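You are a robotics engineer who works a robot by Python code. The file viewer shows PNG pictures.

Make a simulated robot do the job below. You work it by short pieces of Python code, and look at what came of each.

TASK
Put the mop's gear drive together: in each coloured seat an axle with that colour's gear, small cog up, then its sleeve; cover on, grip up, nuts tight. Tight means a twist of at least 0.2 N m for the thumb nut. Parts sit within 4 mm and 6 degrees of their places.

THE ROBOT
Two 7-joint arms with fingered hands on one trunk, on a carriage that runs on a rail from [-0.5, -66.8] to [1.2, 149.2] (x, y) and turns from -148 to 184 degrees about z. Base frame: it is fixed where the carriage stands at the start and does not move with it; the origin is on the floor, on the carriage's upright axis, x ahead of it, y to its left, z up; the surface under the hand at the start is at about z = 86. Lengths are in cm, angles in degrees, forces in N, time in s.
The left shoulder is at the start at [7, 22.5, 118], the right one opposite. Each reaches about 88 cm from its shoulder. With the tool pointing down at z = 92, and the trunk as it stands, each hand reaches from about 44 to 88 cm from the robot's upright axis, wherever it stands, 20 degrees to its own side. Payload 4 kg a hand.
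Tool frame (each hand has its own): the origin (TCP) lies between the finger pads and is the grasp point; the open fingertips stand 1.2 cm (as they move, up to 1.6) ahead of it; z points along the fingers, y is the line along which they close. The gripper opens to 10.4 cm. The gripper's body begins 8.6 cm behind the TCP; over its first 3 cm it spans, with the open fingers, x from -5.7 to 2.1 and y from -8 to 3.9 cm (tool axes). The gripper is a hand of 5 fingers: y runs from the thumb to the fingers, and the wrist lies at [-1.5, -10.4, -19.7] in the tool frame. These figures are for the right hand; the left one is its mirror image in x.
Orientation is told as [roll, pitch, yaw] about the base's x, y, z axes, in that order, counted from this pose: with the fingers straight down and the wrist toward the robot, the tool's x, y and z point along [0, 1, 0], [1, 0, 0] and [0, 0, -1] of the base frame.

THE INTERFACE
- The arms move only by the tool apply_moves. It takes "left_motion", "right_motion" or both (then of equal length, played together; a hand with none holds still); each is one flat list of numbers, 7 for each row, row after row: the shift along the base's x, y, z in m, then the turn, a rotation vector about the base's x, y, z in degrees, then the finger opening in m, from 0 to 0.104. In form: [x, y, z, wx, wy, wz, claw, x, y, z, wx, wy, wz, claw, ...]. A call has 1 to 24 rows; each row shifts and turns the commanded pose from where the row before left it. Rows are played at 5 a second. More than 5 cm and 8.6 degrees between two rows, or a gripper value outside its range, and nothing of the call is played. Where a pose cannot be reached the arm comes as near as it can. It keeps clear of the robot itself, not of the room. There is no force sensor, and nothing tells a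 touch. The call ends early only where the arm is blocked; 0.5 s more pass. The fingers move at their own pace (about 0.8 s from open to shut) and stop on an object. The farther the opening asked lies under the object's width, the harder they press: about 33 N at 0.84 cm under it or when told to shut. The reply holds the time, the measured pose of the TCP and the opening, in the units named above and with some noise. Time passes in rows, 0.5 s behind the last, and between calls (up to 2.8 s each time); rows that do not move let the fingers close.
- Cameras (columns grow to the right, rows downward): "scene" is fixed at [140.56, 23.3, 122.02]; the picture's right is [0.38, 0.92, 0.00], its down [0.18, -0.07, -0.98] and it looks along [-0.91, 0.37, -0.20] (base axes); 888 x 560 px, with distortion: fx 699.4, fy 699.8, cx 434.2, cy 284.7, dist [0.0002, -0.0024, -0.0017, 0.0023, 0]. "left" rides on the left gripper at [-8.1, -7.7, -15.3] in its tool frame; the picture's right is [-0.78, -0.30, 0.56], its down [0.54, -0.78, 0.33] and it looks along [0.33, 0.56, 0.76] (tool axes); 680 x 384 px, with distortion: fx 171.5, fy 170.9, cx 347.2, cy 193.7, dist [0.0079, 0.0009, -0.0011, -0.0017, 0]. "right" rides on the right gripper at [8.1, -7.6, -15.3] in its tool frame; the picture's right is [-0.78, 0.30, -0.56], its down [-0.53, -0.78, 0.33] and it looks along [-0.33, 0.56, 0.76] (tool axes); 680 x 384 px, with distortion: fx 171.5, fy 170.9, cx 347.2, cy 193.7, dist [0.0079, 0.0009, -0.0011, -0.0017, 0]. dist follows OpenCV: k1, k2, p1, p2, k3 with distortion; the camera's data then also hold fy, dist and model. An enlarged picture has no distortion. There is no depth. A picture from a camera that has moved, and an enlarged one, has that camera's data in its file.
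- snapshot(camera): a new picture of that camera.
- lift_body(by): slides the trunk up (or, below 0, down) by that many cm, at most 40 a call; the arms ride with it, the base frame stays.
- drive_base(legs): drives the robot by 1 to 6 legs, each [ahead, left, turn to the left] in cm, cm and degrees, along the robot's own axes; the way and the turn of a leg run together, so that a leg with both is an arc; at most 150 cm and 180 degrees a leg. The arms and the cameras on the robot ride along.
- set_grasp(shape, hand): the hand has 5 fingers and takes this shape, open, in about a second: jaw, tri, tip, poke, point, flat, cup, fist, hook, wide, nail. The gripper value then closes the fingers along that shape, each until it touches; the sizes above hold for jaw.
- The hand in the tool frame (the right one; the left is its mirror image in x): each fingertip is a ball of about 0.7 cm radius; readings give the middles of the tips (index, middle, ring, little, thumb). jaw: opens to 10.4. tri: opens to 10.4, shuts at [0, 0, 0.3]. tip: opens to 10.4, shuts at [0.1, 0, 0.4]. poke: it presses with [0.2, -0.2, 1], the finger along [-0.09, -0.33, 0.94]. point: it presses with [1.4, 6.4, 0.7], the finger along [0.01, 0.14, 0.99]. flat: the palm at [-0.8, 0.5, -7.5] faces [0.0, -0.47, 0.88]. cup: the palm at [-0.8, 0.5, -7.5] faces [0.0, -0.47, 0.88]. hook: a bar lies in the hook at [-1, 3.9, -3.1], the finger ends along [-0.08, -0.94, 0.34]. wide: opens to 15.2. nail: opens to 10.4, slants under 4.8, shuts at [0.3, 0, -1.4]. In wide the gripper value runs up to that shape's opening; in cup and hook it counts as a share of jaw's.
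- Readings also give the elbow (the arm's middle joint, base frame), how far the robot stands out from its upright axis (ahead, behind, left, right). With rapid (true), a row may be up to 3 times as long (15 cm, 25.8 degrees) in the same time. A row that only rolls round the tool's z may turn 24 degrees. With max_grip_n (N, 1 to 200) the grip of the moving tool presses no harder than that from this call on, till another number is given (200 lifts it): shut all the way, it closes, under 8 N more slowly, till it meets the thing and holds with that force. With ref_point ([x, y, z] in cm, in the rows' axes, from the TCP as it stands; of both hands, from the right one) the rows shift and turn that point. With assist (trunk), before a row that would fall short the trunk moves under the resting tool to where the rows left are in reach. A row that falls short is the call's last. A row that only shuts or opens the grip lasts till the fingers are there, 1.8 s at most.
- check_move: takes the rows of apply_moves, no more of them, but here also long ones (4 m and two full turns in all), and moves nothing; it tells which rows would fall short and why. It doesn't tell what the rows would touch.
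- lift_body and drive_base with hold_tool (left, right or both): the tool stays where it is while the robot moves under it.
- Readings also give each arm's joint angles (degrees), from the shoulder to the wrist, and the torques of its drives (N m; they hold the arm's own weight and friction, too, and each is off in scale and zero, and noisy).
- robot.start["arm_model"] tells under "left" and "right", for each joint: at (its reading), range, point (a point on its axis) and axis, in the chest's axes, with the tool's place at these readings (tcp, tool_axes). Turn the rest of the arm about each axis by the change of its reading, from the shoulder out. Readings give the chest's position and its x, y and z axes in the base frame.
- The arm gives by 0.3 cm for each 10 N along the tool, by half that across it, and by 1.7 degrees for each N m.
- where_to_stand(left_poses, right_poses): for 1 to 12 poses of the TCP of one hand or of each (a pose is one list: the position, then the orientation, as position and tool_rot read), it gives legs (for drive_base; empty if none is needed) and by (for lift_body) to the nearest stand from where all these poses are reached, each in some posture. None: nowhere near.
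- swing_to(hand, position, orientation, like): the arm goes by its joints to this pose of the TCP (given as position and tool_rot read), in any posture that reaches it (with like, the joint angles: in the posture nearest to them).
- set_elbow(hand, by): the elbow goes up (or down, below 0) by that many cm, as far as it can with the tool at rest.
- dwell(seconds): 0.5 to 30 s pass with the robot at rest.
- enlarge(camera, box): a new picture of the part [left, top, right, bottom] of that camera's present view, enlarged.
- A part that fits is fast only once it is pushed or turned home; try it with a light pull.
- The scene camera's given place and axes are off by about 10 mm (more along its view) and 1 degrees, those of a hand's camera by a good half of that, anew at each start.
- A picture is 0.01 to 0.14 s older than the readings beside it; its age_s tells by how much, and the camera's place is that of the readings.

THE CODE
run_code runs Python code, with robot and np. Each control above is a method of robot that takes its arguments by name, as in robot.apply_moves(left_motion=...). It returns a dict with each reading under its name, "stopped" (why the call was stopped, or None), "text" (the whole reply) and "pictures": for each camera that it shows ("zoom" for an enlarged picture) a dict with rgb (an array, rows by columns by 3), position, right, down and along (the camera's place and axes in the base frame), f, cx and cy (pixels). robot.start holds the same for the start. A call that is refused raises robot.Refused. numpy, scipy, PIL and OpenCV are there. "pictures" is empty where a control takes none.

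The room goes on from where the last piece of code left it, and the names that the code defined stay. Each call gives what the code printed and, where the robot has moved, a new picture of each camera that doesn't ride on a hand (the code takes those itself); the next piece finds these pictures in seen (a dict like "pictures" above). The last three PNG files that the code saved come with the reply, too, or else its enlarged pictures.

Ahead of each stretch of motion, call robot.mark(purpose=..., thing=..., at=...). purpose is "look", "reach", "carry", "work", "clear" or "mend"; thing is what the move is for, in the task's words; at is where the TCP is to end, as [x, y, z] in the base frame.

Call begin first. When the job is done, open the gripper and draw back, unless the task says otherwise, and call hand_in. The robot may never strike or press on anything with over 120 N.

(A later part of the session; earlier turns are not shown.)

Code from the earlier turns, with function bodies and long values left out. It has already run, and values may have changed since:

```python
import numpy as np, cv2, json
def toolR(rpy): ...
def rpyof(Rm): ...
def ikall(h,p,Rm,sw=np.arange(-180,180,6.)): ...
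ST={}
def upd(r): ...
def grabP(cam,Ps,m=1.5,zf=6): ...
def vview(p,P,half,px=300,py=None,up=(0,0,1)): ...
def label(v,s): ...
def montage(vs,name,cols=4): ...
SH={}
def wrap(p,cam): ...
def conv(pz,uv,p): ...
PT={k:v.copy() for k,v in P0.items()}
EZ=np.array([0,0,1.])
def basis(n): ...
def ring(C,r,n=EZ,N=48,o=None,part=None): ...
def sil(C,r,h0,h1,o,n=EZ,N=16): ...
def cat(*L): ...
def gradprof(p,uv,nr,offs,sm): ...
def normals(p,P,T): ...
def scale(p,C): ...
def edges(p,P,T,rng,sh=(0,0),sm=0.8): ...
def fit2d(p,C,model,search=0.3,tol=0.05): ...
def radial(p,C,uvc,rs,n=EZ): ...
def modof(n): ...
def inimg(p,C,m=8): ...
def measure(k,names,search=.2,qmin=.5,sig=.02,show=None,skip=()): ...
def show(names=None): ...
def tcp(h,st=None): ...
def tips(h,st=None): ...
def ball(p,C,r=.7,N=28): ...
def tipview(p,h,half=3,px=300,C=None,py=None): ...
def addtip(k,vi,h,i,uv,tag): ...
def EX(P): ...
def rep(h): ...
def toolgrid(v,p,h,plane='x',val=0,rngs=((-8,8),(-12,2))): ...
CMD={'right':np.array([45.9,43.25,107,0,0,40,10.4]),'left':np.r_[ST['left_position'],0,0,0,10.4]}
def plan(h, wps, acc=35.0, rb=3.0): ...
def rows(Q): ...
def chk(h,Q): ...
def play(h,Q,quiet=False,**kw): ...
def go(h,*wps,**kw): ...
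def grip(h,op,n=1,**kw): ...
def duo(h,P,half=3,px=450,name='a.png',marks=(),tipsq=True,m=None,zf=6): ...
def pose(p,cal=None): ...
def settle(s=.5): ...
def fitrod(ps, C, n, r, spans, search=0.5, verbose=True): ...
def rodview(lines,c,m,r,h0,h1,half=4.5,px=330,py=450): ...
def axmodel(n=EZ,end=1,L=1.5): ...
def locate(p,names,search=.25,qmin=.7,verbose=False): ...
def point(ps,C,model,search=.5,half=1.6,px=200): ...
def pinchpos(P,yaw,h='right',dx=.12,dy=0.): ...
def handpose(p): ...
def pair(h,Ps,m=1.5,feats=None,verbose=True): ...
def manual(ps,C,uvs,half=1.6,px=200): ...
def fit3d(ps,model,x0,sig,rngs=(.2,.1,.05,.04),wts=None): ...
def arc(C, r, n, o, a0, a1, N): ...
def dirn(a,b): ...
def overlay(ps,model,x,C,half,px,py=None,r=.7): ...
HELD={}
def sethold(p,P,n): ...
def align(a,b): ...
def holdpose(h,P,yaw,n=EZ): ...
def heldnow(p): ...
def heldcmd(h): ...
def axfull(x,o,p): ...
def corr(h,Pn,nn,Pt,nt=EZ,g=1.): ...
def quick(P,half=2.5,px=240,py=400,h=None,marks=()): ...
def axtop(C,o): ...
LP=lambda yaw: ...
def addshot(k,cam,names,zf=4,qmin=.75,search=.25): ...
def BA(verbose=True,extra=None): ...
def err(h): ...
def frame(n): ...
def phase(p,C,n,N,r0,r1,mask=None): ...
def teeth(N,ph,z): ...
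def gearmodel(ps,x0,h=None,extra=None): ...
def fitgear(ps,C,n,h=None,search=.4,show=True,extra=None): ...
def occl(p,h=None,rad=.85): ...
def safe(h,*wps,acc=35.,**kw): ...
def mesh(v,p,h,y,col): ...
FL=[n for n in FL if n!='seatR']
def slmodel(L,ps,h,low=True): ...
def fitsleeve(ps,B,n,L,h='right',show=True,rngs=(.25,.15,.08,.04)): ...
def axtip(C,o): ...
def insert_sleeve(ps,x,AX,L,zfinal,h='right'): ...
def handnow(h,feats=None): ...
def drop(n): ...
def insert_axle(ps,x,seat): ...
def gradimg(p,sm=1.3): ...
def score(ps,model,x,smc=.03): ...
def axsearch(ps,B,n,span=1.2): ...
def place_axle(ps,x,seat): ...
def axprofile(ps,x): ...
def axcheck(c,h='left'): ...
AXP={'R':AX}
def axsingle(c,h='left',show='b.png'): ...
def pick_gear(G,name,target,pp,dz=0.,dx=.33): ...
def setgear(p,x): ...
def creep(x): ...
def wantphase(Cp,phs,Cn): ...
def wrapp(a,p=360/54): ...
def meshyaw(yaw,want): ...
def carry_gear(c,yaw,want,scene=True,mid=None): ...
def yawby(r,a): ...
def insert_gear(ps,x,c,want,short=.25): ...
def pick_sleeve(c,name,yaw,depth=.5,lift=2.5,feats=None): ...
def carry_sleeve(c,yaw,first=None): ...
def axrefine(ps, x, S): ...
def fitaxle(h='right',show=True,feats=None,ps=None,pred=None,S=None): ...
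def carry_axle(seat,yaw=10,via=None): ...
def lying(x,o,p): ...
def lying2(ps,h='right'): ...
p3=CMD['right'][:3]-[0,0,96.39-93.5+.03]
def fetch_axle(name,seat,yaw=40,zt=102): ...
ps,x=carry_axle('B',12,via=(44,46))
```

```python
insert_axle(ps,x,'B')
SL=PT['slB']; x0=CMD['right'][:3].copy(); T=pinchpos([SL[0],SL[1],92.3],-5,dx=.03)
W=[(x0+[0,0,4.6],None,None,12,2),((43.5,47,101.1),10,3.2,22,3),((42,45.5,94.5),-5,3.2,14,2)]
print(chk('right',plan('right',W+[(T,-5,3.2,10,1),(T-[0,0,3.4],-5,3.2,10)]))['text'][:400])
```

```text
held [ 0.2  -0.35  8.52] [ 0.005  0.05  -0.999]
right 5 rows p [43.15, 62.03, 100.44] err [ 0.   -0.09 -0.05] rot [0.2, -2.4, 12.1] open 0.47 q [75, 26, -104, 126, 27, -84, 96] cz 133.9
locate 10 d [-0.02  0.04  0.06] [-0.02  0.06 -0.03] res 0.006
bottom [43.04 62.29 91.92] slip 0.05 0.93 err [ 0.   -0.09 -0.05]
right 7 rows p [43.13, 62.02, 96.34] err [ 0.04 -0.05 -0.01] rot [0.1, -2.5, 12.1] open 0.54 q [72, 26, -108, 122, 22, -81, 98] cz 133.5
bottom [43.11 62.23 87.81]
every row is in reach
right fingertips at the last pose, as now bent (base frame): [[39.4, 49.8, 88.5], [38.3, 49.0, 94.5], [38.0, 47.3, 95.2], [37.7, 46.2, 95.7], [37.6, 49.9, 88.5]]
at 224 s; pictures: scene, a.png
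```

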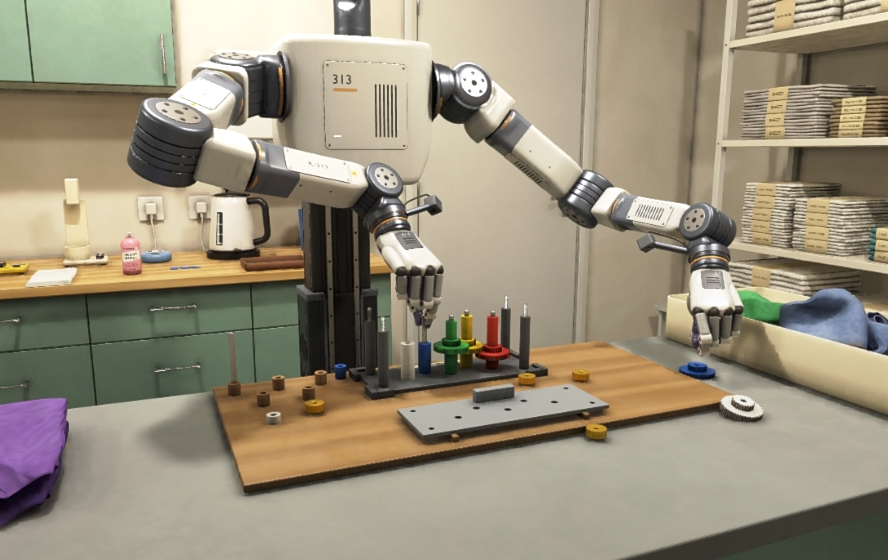

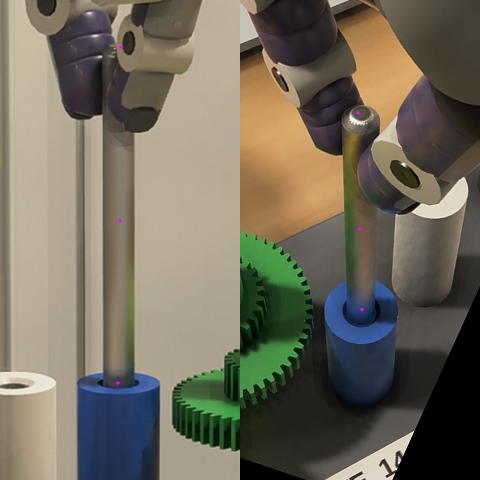

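```python
robot.mark(purpose='clear',thing='axle in the blue seat',at=[43.1,62,101])
grip('right',2.2,quiet=True)
robot.mark(purpose='reach',thing='blue sleeve',at=[T[0],T[1],88.9])
safe('right',(x0+[0,0,4.8],None,None,12,2),((43,47.5,101.1),5,3.2,22,3),((41.2,46.6,94.5),-5,3.2,14,2)); settle()
A=np.r_[PT['seatB'][:2],97.42]; ps=pair('right',[A,A+[2,3.6,-4]],3.2); P,e,vs=point(ps,A,axtip,.25); print('axle',P,e); AXP['B']=np.r_[P[:2],97.42]; montage(vs,'b.png')
xG=fitgear(ps,np.r_[AXP['G'][:2],93.5],EZ,None,search=.03,show=False)
GB=PT['gB']; ps=pair('left',[GB-[0,0,.8]],3.2,feats=FL+['gW'][:0]); x=fitgear(ps[1:],GB,EZ,'left'); pp,Rm=handpose(ps[1]); print(pp,Rm.T@(x[:3]-pp),ST['left_fingertips'][0],ST['left_fingertips'][4])
```

```text
right 10 rows p [41.13, 46.48, 94.43] err [-0.07 -0.12 -0.07] rot [0.1, 0.0, -4.8] open 3.09 q [68, 50, -110, 131, 16, -79, 104] cz 133.9
locate 9 d [ 0.04 -0.06  0.11] [0.02 0.05 0.07] res 0.004
axle [42.992 62.279 97.365] [0.033 0.033]
gear [45.152 65.88  93.478 -0.005  0.005] ph [5.76 2.72] (5.74 2.82) q 0.68 0.39 0.34 [0.003 0.003 0.004 0.002 0.002]
locate 3 d [0.01 0.01 0.03] [-0.03 -0.03  0.03] res 0.006
gear [ 56.05  105.111  87.642  -0.001  -0.002] ph [-4.12 -0.36] (-4.00 -0.13) q 0.92 0.54 0.30 [0.012 0.005 0.024 0.004 0.004]
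[ 56.164 105.232  89.291] [-0.159 -0.019  1.65 ] [-0.24, 2.52, -1.36] [-0.02, -2.72, -1.52]
at 229 s; pictures: scene, b.png, a.png
```

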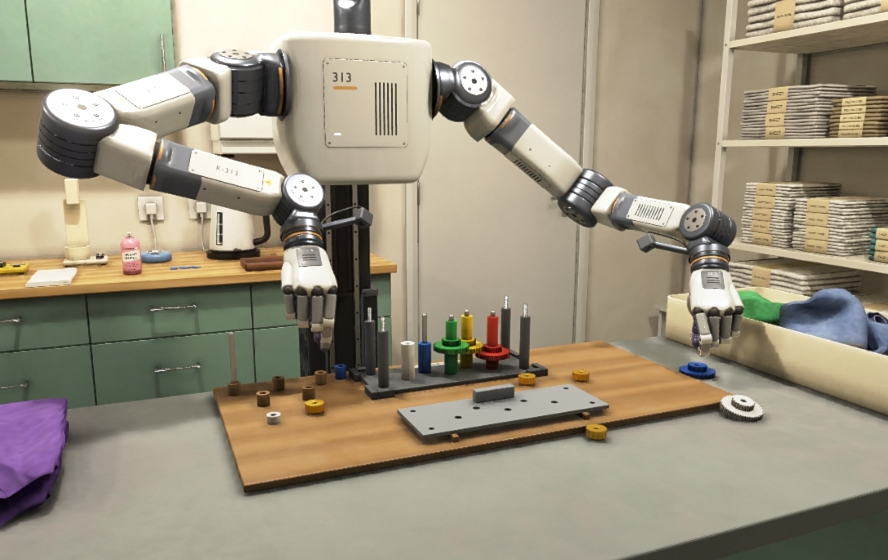

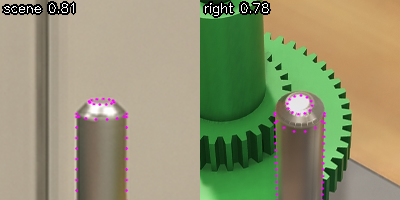

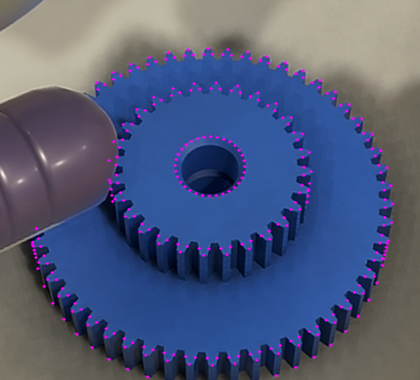

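```python
def pick_gear(G,name,target,pp,dz=0.,dx=.33):
    T=pinchpos([G[0],G[1],0],CMD['left'][3:6],'left',dx=dx); T=CMD['left'][:3]+.7*(T-pp); T[2]=G[2]-1.66+dz
    go('left',(T,None,None,4))
    grip('left',0,max_grip_n=8); print(ST['left_fingertips'][0],ST['left_fingertips'][4])
    robot.mark(purpose='carry',thing=name+' gear onto its axle',at=target)
    go('left',(T+[0,0,.5],None,None,1.5,.1),(T+[0,0,2.4],None,None,4)); settle(); print(ST['left_fingertips'][0],ST['left_fingertips'][4],ST['left_opening'])
    ps=pair('left',[G+[0,0,1.5]],3.2,feats=FL); x=fitgear(ps[1:],G+[0,0,2.3],EZ,'left'); setgear(ps[1],x); return ps,x
print(PT['gB']); drop('gB')
ps,x=pick_gear(PT['gB'].copy(),'blue',[43.3,62.4,92.8],pp,dz=-.05)
montage([vview(ps[0],x[:3]-[0,0,.6],3.4,420,300)],'b.png')
```

```text
[ 56.03  105.166  87.733]
left 5 rows p [56.37, 105.48, 86.19] err [ 0.11 -0.1   0.17] rot [-0.1, 0.2, -34.9] open 3.66 q [19, 45, -16, 68, 75, -56, -49] cz 133.9
left 1 rows p [56.38, 105.47, 86.21] err [ 0.12 -0.11  0.19] rot [-0.1, 0.2, -34.7] open 2.53 q [19, 45, -16, 69, 74, -56, -49] cz 133.9
[-0.3, 1.55, -1.33] [-0.13, -2.57, -1.51]
left 5 rows p [56.38, 105.44, 88.44] err [ 0.12 -0.14  0.02] rot [-0.1, 0.2, -34.7] open 2.00 q [19, 47, -16, 72, 74, -58, -46] cz 133.9
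[-0.3, 1.61, -1.27] [-0.27, -2.0, -1.45] 2.0
locate: few features 2
gear [ 55.929 105.018  89.861  -0.019  -0.053] ph [-2.44  1.34] (-2.52 1.54) q 0.92 0.40 0.21 [0.014 0.005 0.024 0.005 0.005]
held [-0.6  -0.06 -1.49] [-0.057  0.011 -0.998]
at 233 s; pictures: scene, a.png, b.png
```

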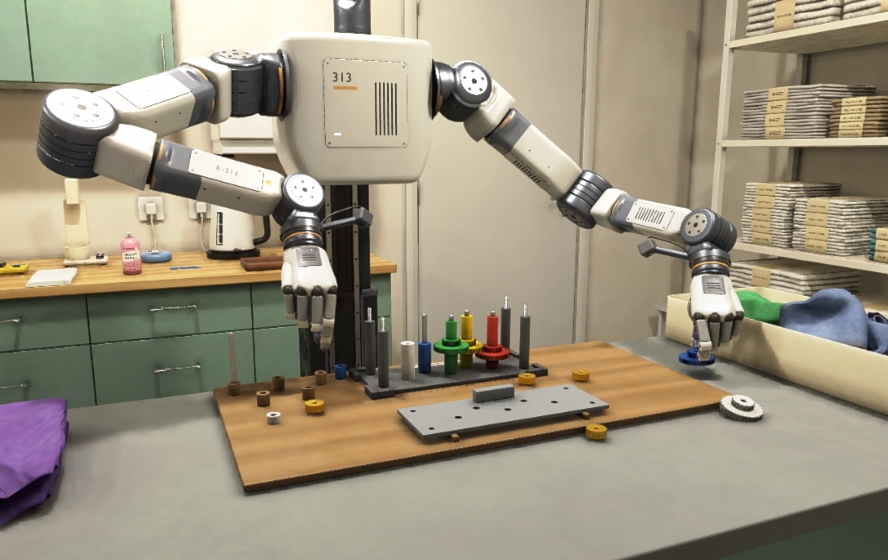

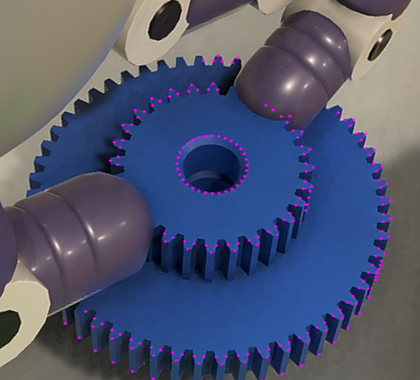

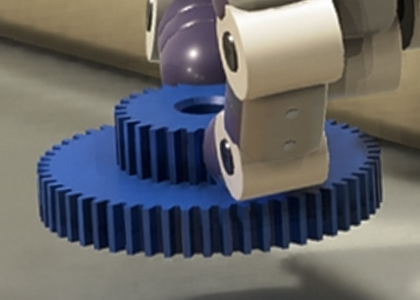

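```python
def creep(x):
    old=HELD['left']; settle(.5)
    ps=pair('left',[x[:3]-[0,0,.8]],3.2,feats=FL); x=fitgear(ps[1:],x[:3],dirn(x[3],x[4]),'left',show=False); setgear(ps[1],x)
    assert np.linalg.norm(old[0]-HELD['left'][0])<.07 and np.linalg.norm(old[1]-HELD['left'][1])<.02
creep(x)
want=wantphase(xG[:2],np.degrees(xG[5]),PT['seatB'][:2]); print(want); AXP['B']=np.array([43.02,62.28,97.4])
ps,x=carry_gear('B',-74,want,scene=True,mid=np.array([-1,-3.]))
```

```text
locate: few features 2
gear [ 55.942 105.005  89.85   -0.02   -0.054] ph [-2.42  1.34] (-2.44 1.55) q 0.90 0.40 0.21 [0.014 0.005 0.025 0.005 0.005]
held [-0.6  -0.05 -1.49] [-0.058  0.011 -0.998]
3.9020989507311485
yaw -72.3
left 22 rows p [43.55, 62.25, 98.23] err [ 0.02 -0.12  0.05] rot [-3.2, -0.5, -72.1] open 1.96 q [30, 23, -46, 111, 53, -77, -14] cz 133.6
[-0.3, 1.61, -1.27] [-0.09, -1.9, -1.38] 1.96
locate 8 d [-0.01  0.02 -0.03] [-0.    0.08 -0.07] res 0.009
pred [43.001 62.244 99.679] [ 0.001 -0.001  1.   ]
gear [43.024 62.284 99.662 -0.037  0.004] ph [-3.41  1.82] (-3.39 1.88) q 0.84 0.42 0.27 [0.005 0.005 0.008 0.004 0.003]
off [0. 0.] phase error -2.08
at 239 s; pictures: scene, a.png
```

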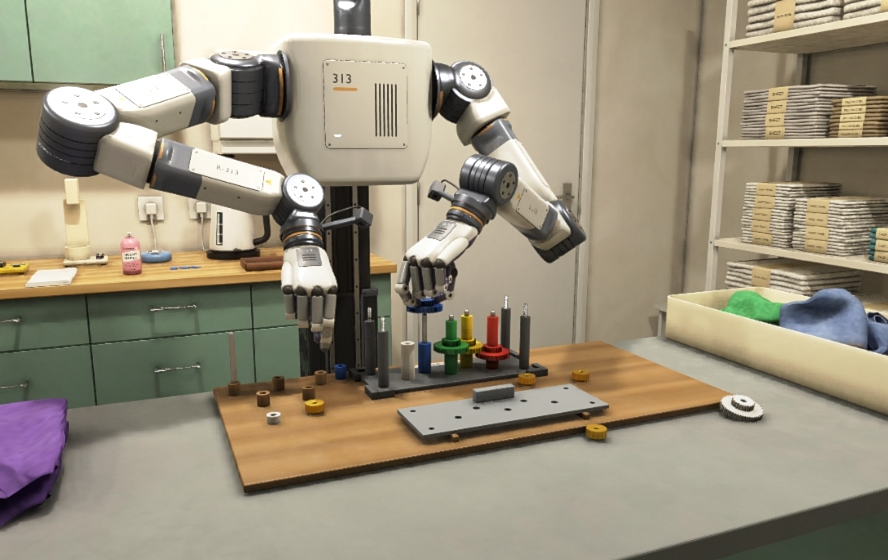

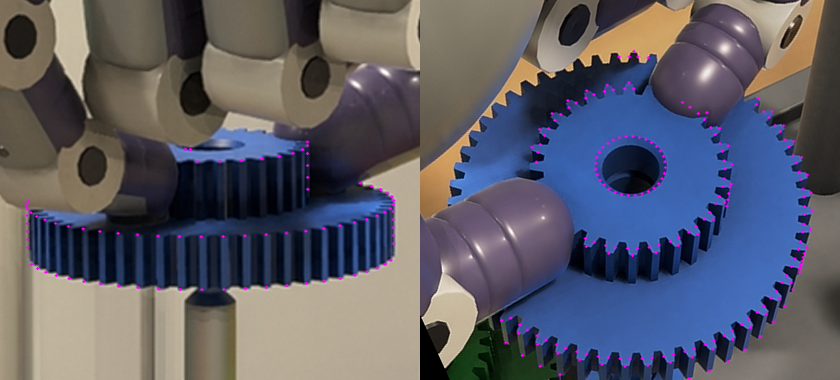

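```python
x=insert_gear(ps,x,'B',want,short=.25)
```

```text
held [-0.56 -0.09 -1.47] [-0.093 -0.006 -0.996]
left 8 rows p [43.51, 62.14, 94.9] err [ 0.02 -0.23 -0.11] rot [-4.5, 0.0, -72.3] open 1.96 q [28, 23, -47, 107, 53, -74, -18] cz 133.6
locate 7 d [0.04 0.15 0.02] [ 0.07 -0.01  0.04] res 0.01
gear [43.091 62.157 96.431 -0.015 -0.001] ph [-3.39  1.73] (-3.51 1.91) q 0.91 0.42 0.23 [0.013 0.009 0.027 0.006 0.005]
slip [ 0.01 -0.02 -0.04] phase error -2.17 err [ 0.02 -0.23 -0.11]
left 5 rows p [43.43, 62.35, 93.2] err [-0.03 -0.07  0.01] rot [-4.6, -0.2, -69.9] open 1.96 q [26, 23, -47, 106, 50, -71, -17] cz 133.6
locate: few features 2
gear [42.956 62.268 94.69  -0.02   0.002] ph [-1.11 -2.67] (-1.13 -2.48) q 0.88 0.38 0.26 [0.013 0.008 0.026 0.006 0.006]
slip [ 0.01 -0.02 -0.04] above its seat 0.28 phase error 0.1
at 242 s; pictures: scene, a.png, b.png
```

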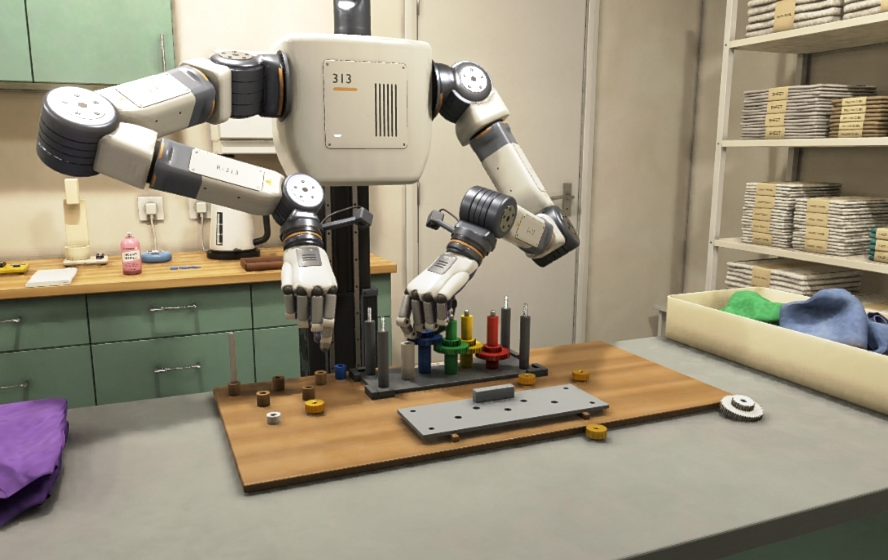

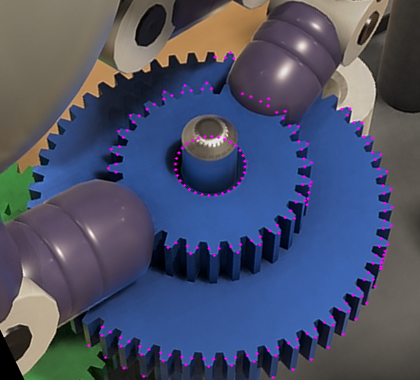

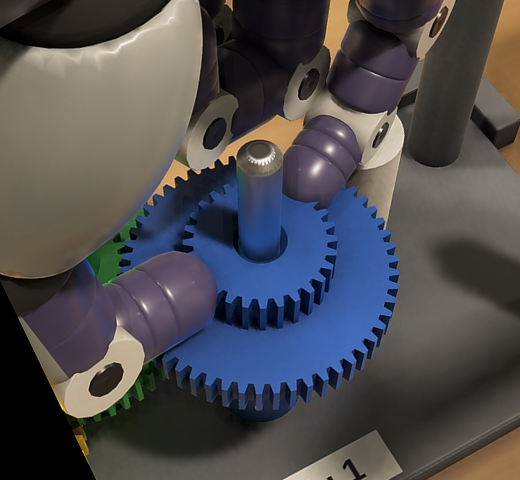

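```python
robot.mark(purpose='clear',thing='blue gear',at=[43.5,62.4,101])
grip('left',3.6,quiet=True)
pS=grabP('scene',[[71.4,98.3,88]],4); pL=SH['L1']; pR=SH['R1']
C0=np.array([71.4,98.3,88.2]); montage([vview(p,C0,4,400) for p in(pS,pL,pR)],'a.png')
```

```text
at 244 s; pictures: scene, a.png
```

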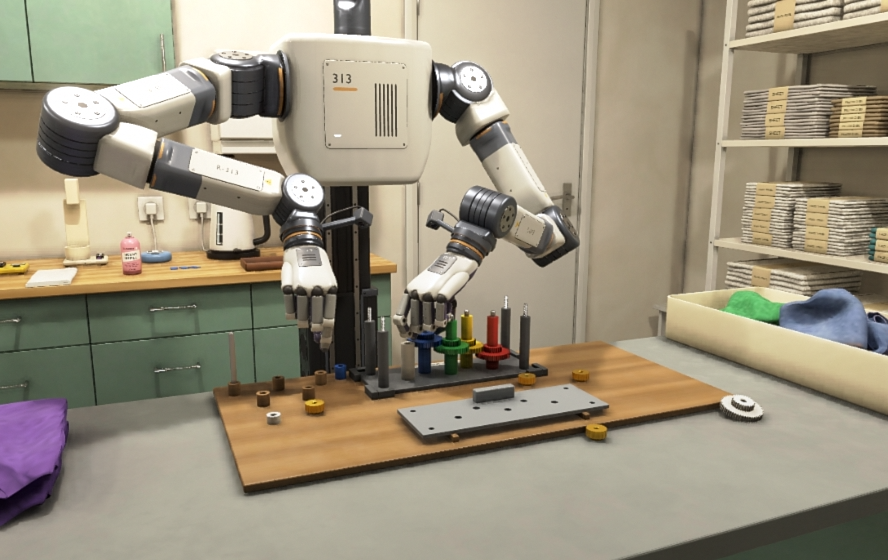

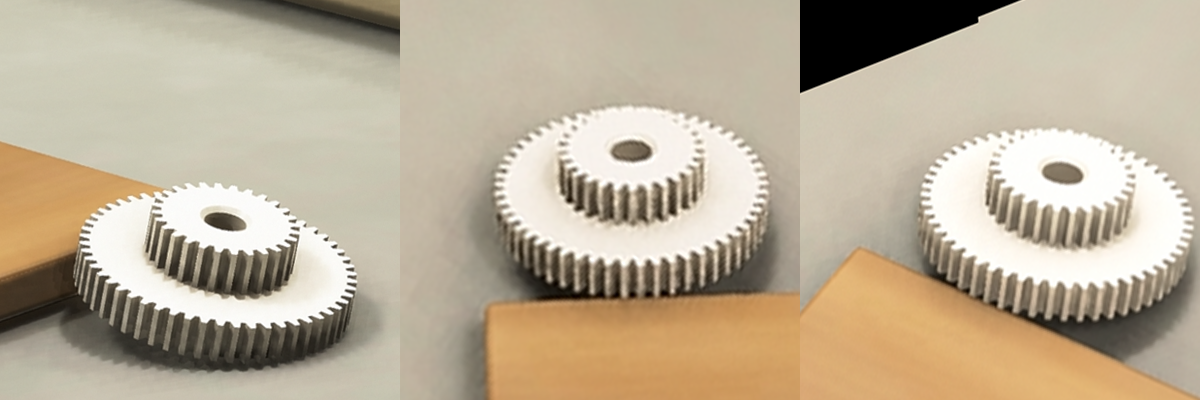

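```python
P,e=manual([pS,pL,pR],C0,[(225,218),(232,149),(262,171)],4,400); print(P,e)
xW=fitgear([pR,pL,pS],P,dirn(.22,0),None,search=.05,show=False)
xW=fitgear([pR,pL,pS],xW[:3],dirn(xW[3],xW[4]),None,search=.03)
nW=dirn(xW[3],xW[4]); print(np.degrees(np.arccos(nW[2])))
ch=np.array(ST['chest position'])
for lift in(0,-4,-8):
  for yaw in(-75,-60,-45,-30,-15,0,15):
    Rm=align(EZ,nW)@toolR([0,0,yaw]); Pt=xW[:3]-Rm@[-.33,0,-1.66]
    o=[t for t in ikall('left',Pt-ch-[0,0,lift],Rm,np.arange(-100,1,20.)) if t[2]==0]
    print(lift,yaw,'-' if not o else (int(max(t[0] for t in o)),int(o[0][3][3])),end=' | ')
  print()
```

```text
[72.692 97.597 88.259] [np.float64(0.027214140415964923), np.float64(0.02341128265002083), np.float64(0.007383704092307759)]
gear [72.719 97.607 88.275  0.226 -0.001] ph [-2.15  0.43] (-2.05 0.34) q 0.68 0.62 0.53 [0.003 0.003 0.003 0.002 0.002]
gear [72.718 97.607 88.275  0.226 -0.002] ph [-2.02  0.47] (-2.07 0.32) q 0.68 0.62 0.53 [0.003 0.003 0.003 0.002 0.002]
12.735989873860932
0 -75 - | 0 -60 - | 0 -45 - | 0 -30 - | 0 -15 - | 0 0 (16, 18) | 0 15 (24, 26) | 
-4 -75 - | -4 -60 - | -4 -45 - | -4 -30 - | -4 -15 (17, 19) | -4 0 (31, 33) | -4 15 (36, 38) | 
-8 -75 - | -8 -60 - | -8 -45 - | -8 -30 - | -8 -15 (30, 32) | -8 0 (39, 41) | -8 15 (43, 45) |
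at 244 s; pictures: a.png
```

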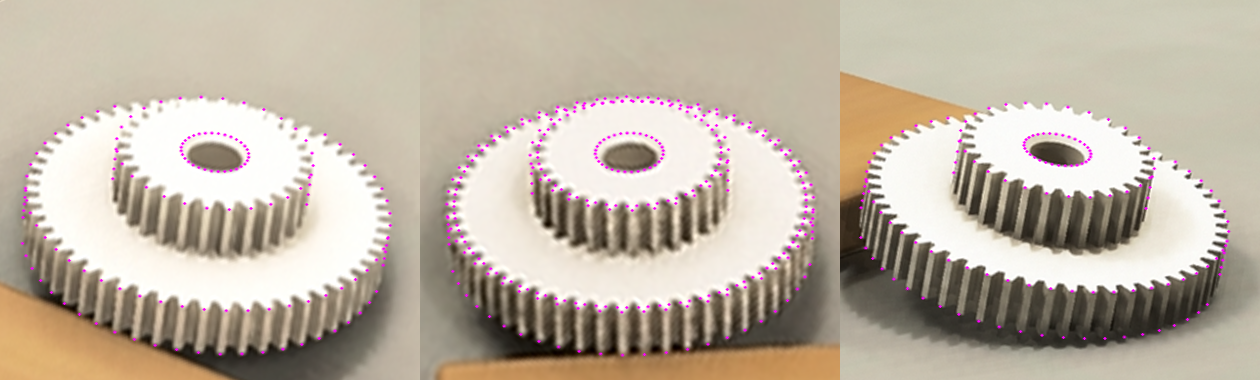

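```python
RW=align(EZ,nW)@toolR([0,0,8]); oriW=rpyof(RW); TW=xW[:3]-RW@[-.33,0,-1.66]; print(TW,oriW)
x0=CMD['left'].copy(); H=TW+2.8*nW+[0,0,6]
robot.mark(purpose='reach',thing='white gear',at=TW.tolist())
safe('left',(x0[:3]+[.15,.05,7.8],None,None,12,1.2),((H[0]-5,H[1]-5,101),[oriW[0],oriW[1]*.8,0],3.7,22,5),(H,oriW,3.7,16))
SL=PT['slB']; T=pinchpos([SL[0],SL[1],91.6],-5,dx=.03)
robot.mark(purpose='reach',thing='blue sleeve',at=[T[0],T[1],88.9])
safe('right',(T,-5,3.2,8)); settle()
montage(quick(SL+[0,1.5,4],5,420,480,'right'),'a.png')
```

```text
[72.308 97.936 86.667] [ 1.895 12.597  8.209]
left 18 rows p [72.86, 97.89, 95.42] err [-0.06 -0.04  0.02] rot [1.6, 12.8, 8.2] open 3.77 q [56, 22, -29, 42, 31, -68, 10] cz 133.8
right 5 rows p [38.39, 49.69, 91.61] err [-0.19 -0.19  0.01] rot [0.1, -0.1, -4.8] open 3.09 q [62, 43, -112, 130, 10, -85, 109] cz 133.8
at 250 s; pictures: scene, a.png
```

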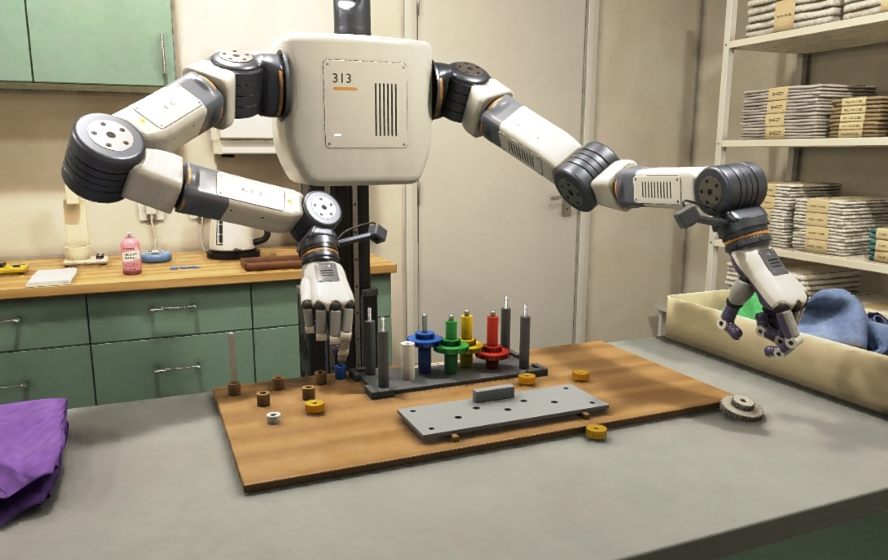

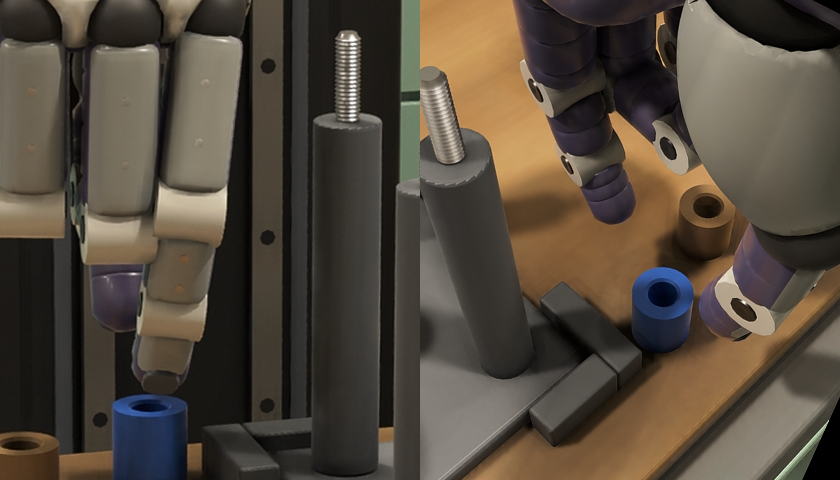

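```python
ps,x=pick_sleeve('B','blue',-5,depth=.35)
assert x[2]>89.3 and np.hypot(x[3],x[4])<.1
ps,x,xB=carry_sleeve('B',8,np.array([3.5,-2.]))
```

```text
locate 8 d [-0.07 -0.05 -0.01] [-0.04  0.04 -0.04] res 0.004
right 4 rows p [38.6, 49.73, 88.93] err [ 0.04 -0.2   0.06] rot [0.1, 0.0, -4.8] open 3.09 q [60, 41, -114, 126, 8, -82, 110] cz 133.8
right 1 rows p [38.62, 49.73, 88.97] err [ 0.06 -0.2   0.1 ] rot [0.1, -0.1, -4.8] open 1.42 q [60, 41, -114, 126, 8, -82, 110] cz 133.8
[0.18, 1.32, 0.33] [0.05, -1.47, 0.22]
right 4 rows p [38.45, 49.81, 91.2] err [-0.11 -0.12 -0.17] rot [0.1, -0.1, -4.8] open 1.48 q [62, 43, -112, 129, 10, -85, 109] cz 133.8
locate 8 d [ 0.1  -0.02 -0.05] [-0.05  0.02 -0.03] res 0.005
sleeve [38.575 49.958 89.73   0.015 -0.013] 0.82 [0.012 0.008 0.006 0.007 0.005]
held [0.07 0.02 1.56] [-0.009  0.016 -1.   ]
right 10 rows p [42.87, 62.21, 99.44] err [-0.11 -0.01 -0.12] rot [-0.5, -0.7, 8.1] open 1.48 q [73, 24, -104, 124, 28, -87, 98] cz 134.0
1.48
locate 9 d [ 0.02  0.   -0.07] [-0.08 -0.02 -0.08] res 0.008
pred [42.898 62.256 97.889] [ 0.003 -0.     1.   ]
sleeve [42.89  62.265 97.907  0.004 -0.   ] 0.9 [0.011 0.009 0.004 0.006 0.005]
gear [43.041 62.326 94.382 -0.003  0.   ] ph [-0.78 -2.2 ] (-0.75 -2.23) q 0.83 0.44 0.42 [0.003 0.003 0.003 0.002 0.002]
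off [-0.13 -0.01] gear above seat -0.024
at 257 s; pictures: scene, a.png
```

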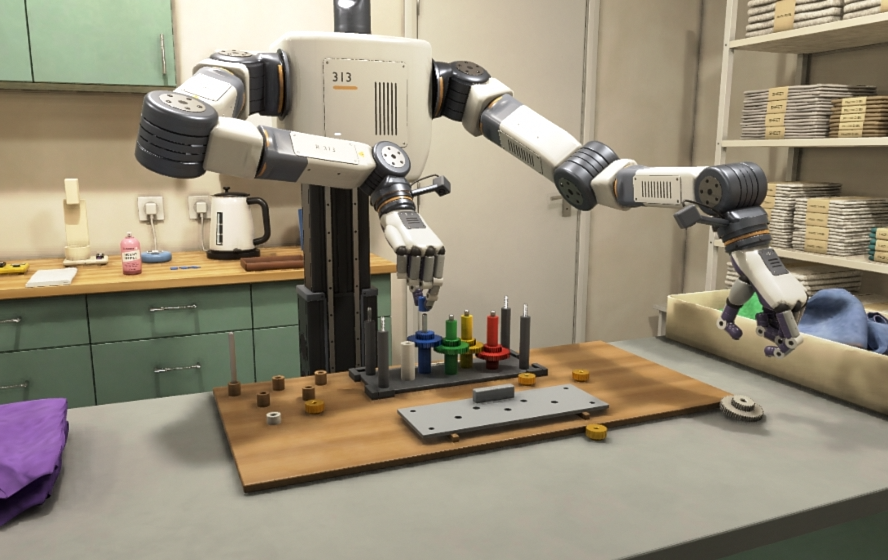

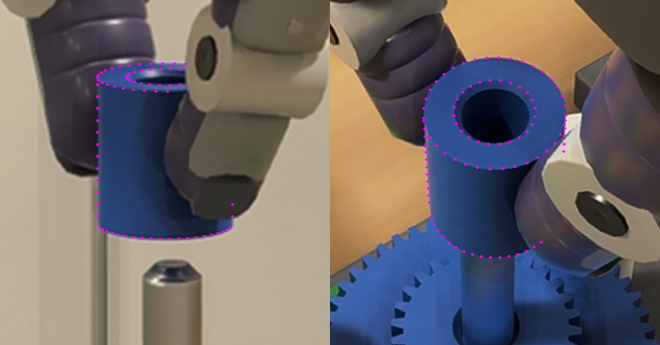

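```python
AXP['B']=np.array([43.03,62.31,97.4])
insert_sleeve(ps,x,AXP['B'],2.0,94.39)
montage(quick(np.r_[AXP['B'][:2],95.5],3,300,300,'right'),'a.png')
B,n=heldcmd('right'); assert abs(B[2]-94.39)<.25
robot.mark(purpose='clear',thing='blue sleeve',at=[43.1,62.2,101.5])
grip('right',2.9,quiet=True)
x,q=fetch_axle('ax1','white',yaw=45,zt=101.5)
```

```text
held [0.08 0.01 1.54] [-0.009  0.017 -1.   ]
right 5 rows p [43.16, 62.17, 97.99] err [ 0.04 -0.1  -0.06] rot [-0.7, -1.0, 8.1] open 1.48 q [73, 24, -105, 122, 26, -86, 99] cz 133.7
locate 9 d [-0.02  0.02 -0.03] [-0.04  0.01 -0.13] res 0.006
sleeve [43.078 62.308 96.453  0.     0.003] 0.91 [0.01  0.008 0.004 0.005 0.005]
slip [-0.02  0.01  0.02]
right 4 rows p [43.18, 62.18, 96.0] err [ 0.06 -0.09  0.06] rot [-0.7, -1.1, 8.1] open 1.48 q [70, 24, -107, 120, 23, -84, 99] cz 133.7
[43.213 62.244 94.458]
right 13 rows p [39.86, 33.62, 98.48] err [-0.03  0.03 -0.12] rot [0.2, 0.2, 45.1] open 2.60 q [88, 86, -120, 125, 72, -27, -3] cz 133.9
locate 11 d [0.04 0.02 0.03] [-0.04 -0.01  0.05] res 0.006
hover offset [-0.01  0.11  0.1 ]
right 4 rows p [39.96, 33.62, 95.63] err [ 0.07 -0.06 -0.17] rot [0.1, 0.2, 45.1] open 2.59 q [84, 83, -122, 122, 66, -23, 1] cz 133.9
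right 1 rows p [39.97, 33.61, 95.64] err [ 0.08 -0.07 -0.16] rot [0.1, 0.2, 45.1] open 0.70 q [84, 83, -122, 122, 66, -23, 1] cz 133.9
[0.16, 0.98, 0.45] [0.0, -0.92, 0.24]
right 5 rows p [39.99, 33.61, 98.65] err [ 0.1  -0.07  0.05] rot [0.1, 0.2, 45.1] open 0.58 q [87, 85, -119, 125, 72, -27, -2] cz 133.9
locate 11 d [-0.05 -0.06 -0.01] [-0.03 -0.09  0.02] res 0.006
[39.858 33.585 89.993  0.017  0.027] 0.85 0.58
held [ 0.05 -0.12  8.51] [ 0.009  0.029 -1.   ]
at 269 s; pictures: scene, a.png, b.png
```

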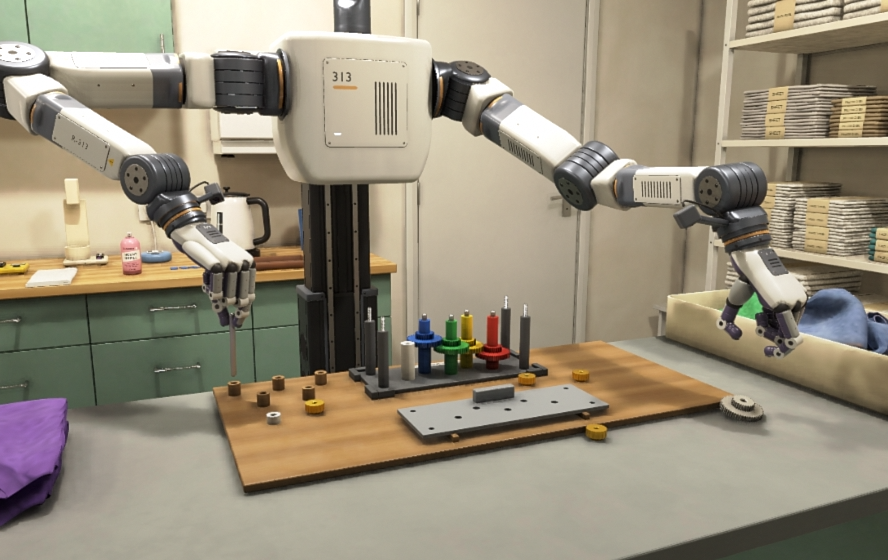

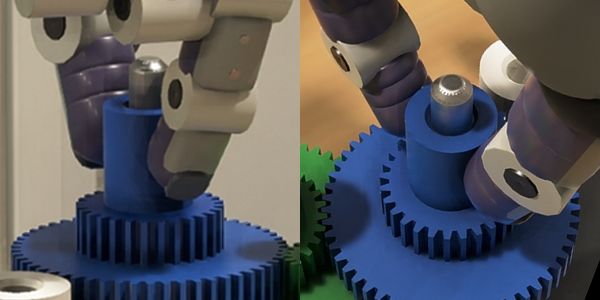

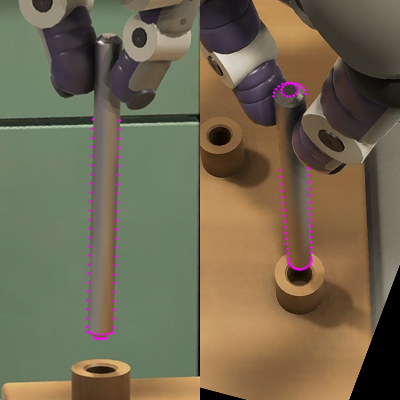

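```python
ps,x=carry_axle('W',14,via=(43.5,42))
```

```text
right 15 rows p [45.04, 58.43, 102.75] err [ 0.06 -0.09 -0.06] rot [0.6, -1.7, 14.2] open 0.70 q [83, 34, -106, 128, 33, -76, 92] cz 133.6
locate 10 d [-0.06  0.04  0.03] [ 0.05  0.04 -0.06] res 0.007
pred [45.07 58.62 94.21] fit [44.913 58.617 94.229  0.03   0.001] 0.72
seat [45.07 58.67 93.6 ] off [-0.16 -0.05  0.63] 0.7
at 273 s; pictures: scene, a.png
```

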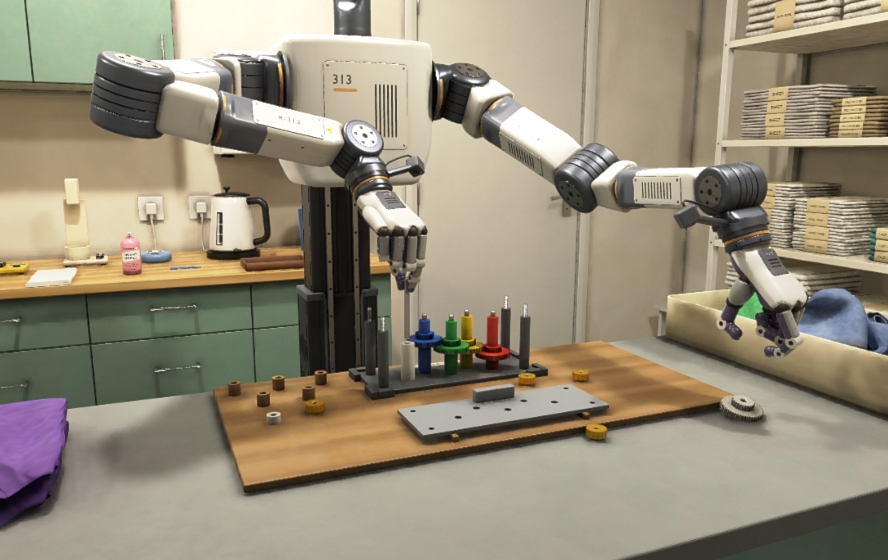

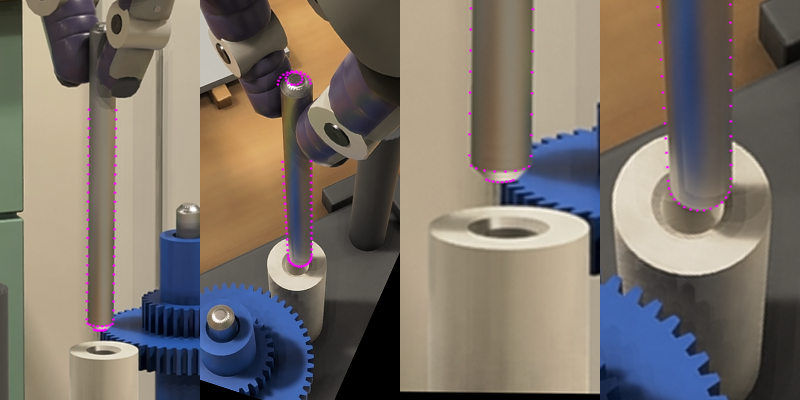

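```python
insert_axle(ps,x,'W')
B,n=heldcmd('right'); assert B[2]<88.2
robot.mark(purpose='clear',thing='axle in the white seat',at=[45,58.5,101])
grip('right',2.2,quiet=True)
x0=CMD['right'][:3].copy(); SL=PT['slW']; T=pinchpos([SL[0],SL[1],91],20,dx=.08)
robot.mark(purpose='reach',thing='white sleeve',at=[T[0],T[1],88.4])
safe('right',(x0+[0,0,4.8],None,None,12,2),((T[0]-1,T[1]+4,101.2),20,3.0,22,5),(T,20,3.0,14))
robot.mark(purpose='reach',thing='white gear',at=TW.tolist())
z0=ST['left_position'][2]; r=upd(robot.lift_body(by=-6,hold_tool='right')); CMD['left'][2]-=6; settle(); rep('left'); rep('right'); print(err('left'),err('right'))
A=np.r_[PT['seatW'][:2],97.42]; ps=pair('right',[A,A+[-2,3.6,-3]],3.2); P,e,vs=point(ps,A,axtip,.25); print('axle',P,e)
ps=pair('left',[xW[:3]-[0,0,.8]],3.2,feats=FL+['nut4']); x=fitgear(ps,xW[:3],nW,'left'); pp,Rm=handpose(ps[1]); print(pp,Rm.T@(x[:3]-pp),ST['left_fingertips'][0],ST['left_fingertips'][4])
```

```text
held [ 0.08 -0.27  8.49] [ 0.004  0.059 -0.998]
right 5 rows p [45.03, 58.43, 101.25] err [ 0.1  -0.13 -0.13] rot [0.5, -2.7, 14.2] open 0.70 q [81, 34, -107, 128, 29, -76, 93] cz 133.6
locate 10 d [-0.07  0.01  0.04] [-0.06 -0.04  0.02] res 0.009
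bottom [44.96 58.69 92.76] slip 0.07 0.9 err [ 0.1  -0.13 -0.13]
right 8 rows p [44.88, 58.56, 96.44] err [-0.06  0.02  0.04] rot [0.1, -3.2, 14.1] open 0.47 q [75, 33, -110, 123, 21, -73, 95] cz 133.6
bottom [45.05 58.7  87.95]
right 12 rows p [53.02, 36.8, 90.99] err [ 0.1  -0.04 -0.01] rot [0.2, 0.0, 20.0] open 2.80 q [77, 59, -116, 104, 32, -30, 62] cz 134.0
left t 282.8 p [72.7, 97.86, 89.26] rot [1.6, 12.7, 8.3] open 3.77 q [56, 22, -29, 42, 30, -68, 10] chest [0.44, 62.85, 127.9] stop None
right t 282.8 p [53.01, 36.81, 91.01] rot [0.1, -0.1, 20.0] open 2.8 q [88, 62, -119, 110, 43, -34, 56] chest [0.44, 62.85, 127.9] stop None
[-0.225 -0.072 -0.138] [ 0.086 -0.032  0.01 ]
locate 5 d [ 0.01 -0.   -0.01] [-0.02  0.    0.01] res 0.003
axle [45.08  58.681 97.406] [0.012 0.012]
locate: few features 0
gear [72.684 97.553 88.294  0.23   0.007] ph [-1.99  0.42] (-2.10 0.32) q 0.74 0.46 0.44 [0.003 0.005 0.007 0.003 0.003]
[72.771 97.858 89.226] [-0.317  0.08   0.929] [-0.23, 2.63, -1.36] [-0.07, -2.68, -1.53]
at 283 s; pictures: scene, a.png
```

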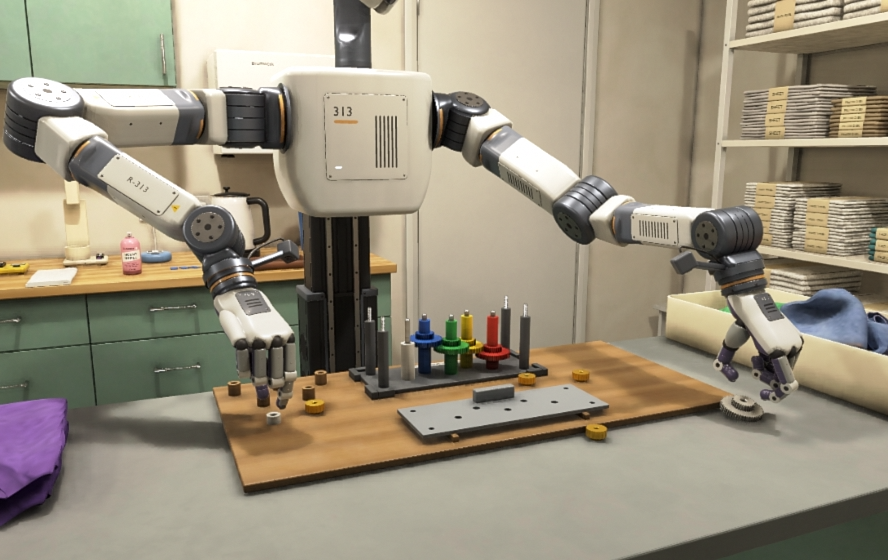

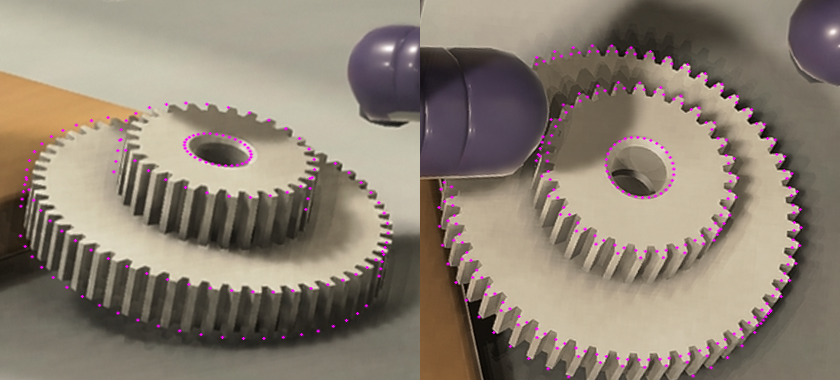

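```python
AXP['W']=np.array([45.08,58.68,97.41])
T=CMD['left'][:3]+Rm@[0,.0,2.62]+[-.03,-.03,0]
go('left',(T,None,None,3)); settle()
ps=pair('left',[xW[:3]-[0,0,.8]],3.2,feats=FL+['nut4']); x=fitgear(ps[1:],xW[:3],nW,'left'); pp,Rm=handpose(ps[1]); print(pp,Rm.T@(x[:3]-pp),Rm.T@dirn(x[3],x[4]),ST['left_fingertips'][0],ST['left_fingertips'][4])
v=vview(ps[0],xW[:3]-[0,0,.5],4,500,380); montage([v],'b.png')
```

```text
left 5 rows p [72.3, 97.79, 86.81] err [-0.01 -0.1  -0.03] rot [1.6, 12.7, 8.3] open 3.77 q [54, 22, -29, 41, 30, -65, 10] cz 127.9
locate: few features 0
gear [72.726 97.679 88.186  0.231  0.009] ph [-1.72  0.67] (-2.24 0.44) q 0.93 0.36 0.27 [0.005 0.013 0.027 0.005 0.005]
[72.197 97.826 86.716] [-0.176  0.168 -1.55 ] [ 0.005  0.005 -1.   ] [-0.23, 2.63, -1.36] [-0.19, -2.67, -1.54]
at 285 s; pictures: scene, a.png, b.png
```

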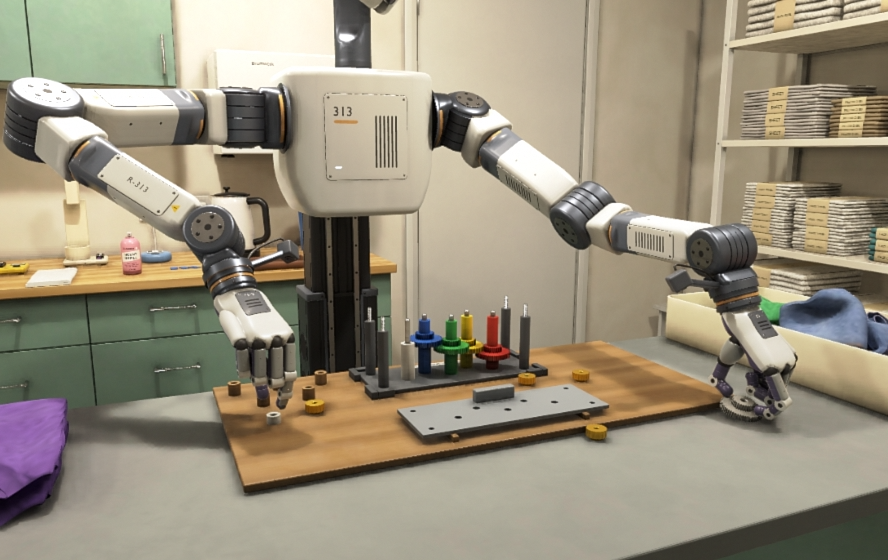

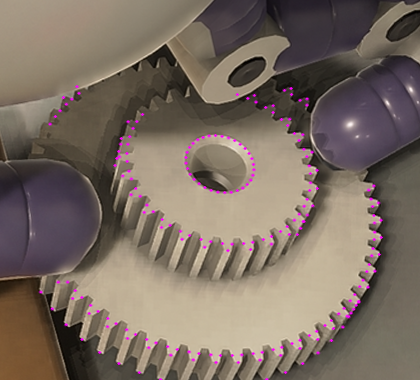

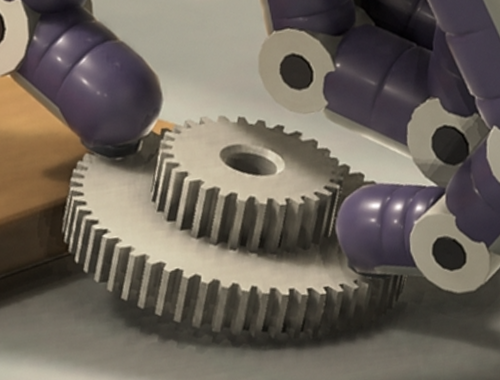

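```python
grip('left',0,max_grip_n=8); print(ST['left_fingertips'][0],ST['left_fingertips'][4])
robot.mark(purpose='carry',thing='white gear onto its axle',at=[45.2,59,93.7])
go('left',(T+.5*nW,None,None,1.5,.1),(T+[.2,0,2.4],None,None,4)); settle(); print(ST['left_fingertips'][0],ST['left_fingertips'][4],ST['left_opening'])
G=xW[:3]+[.2,0,2.3]; ps=pair('left',[G-[0,0,.8]],3.2,feats=FL); x=fitgear(ps[1:],G,nW,'left'); setgear(ps[1],x)
montage([vview(ps[0],x[:3]-[0,0,.6],3.6,420,340)],'b.png')
```

```text
left 1 rows p [72.31, 97.79, 86.78] err [-0.   -0.1  -0.06] rot [1.6, 12.7, 8.3] open 2.49 q [54, 22, -29, 41, 30, -65, 10] cz 127.9
[-0.26, 1.79, -1.4] [-0.25, -2.26, -1.46]
left 5 rows p [72.48, 97.7, 89.14] err [-0.03 -0.19 -0.1 ] rot [1.6, 12.7, 8.3] open 2.17 q [55, 23, -29, 44, 30, -69, 10] cz 127.9
[-0.23, 1.81, -1.3] [-0.24, -1.95, -1.51] 2.17
locate: few features 0
gear [72.791 97.432 90.525  0.243 -0.007] ph [-2.58 -0.28] (-2.84 -0.58) q 0.91 0.32 0.22 [0.006 0.013 0.027 0.005 0.006]
held [-0.24  0.01 -1.52] [-0.013  0.014 -1.   ]
at 288 s; pictures: scene, a.png, b.png
```

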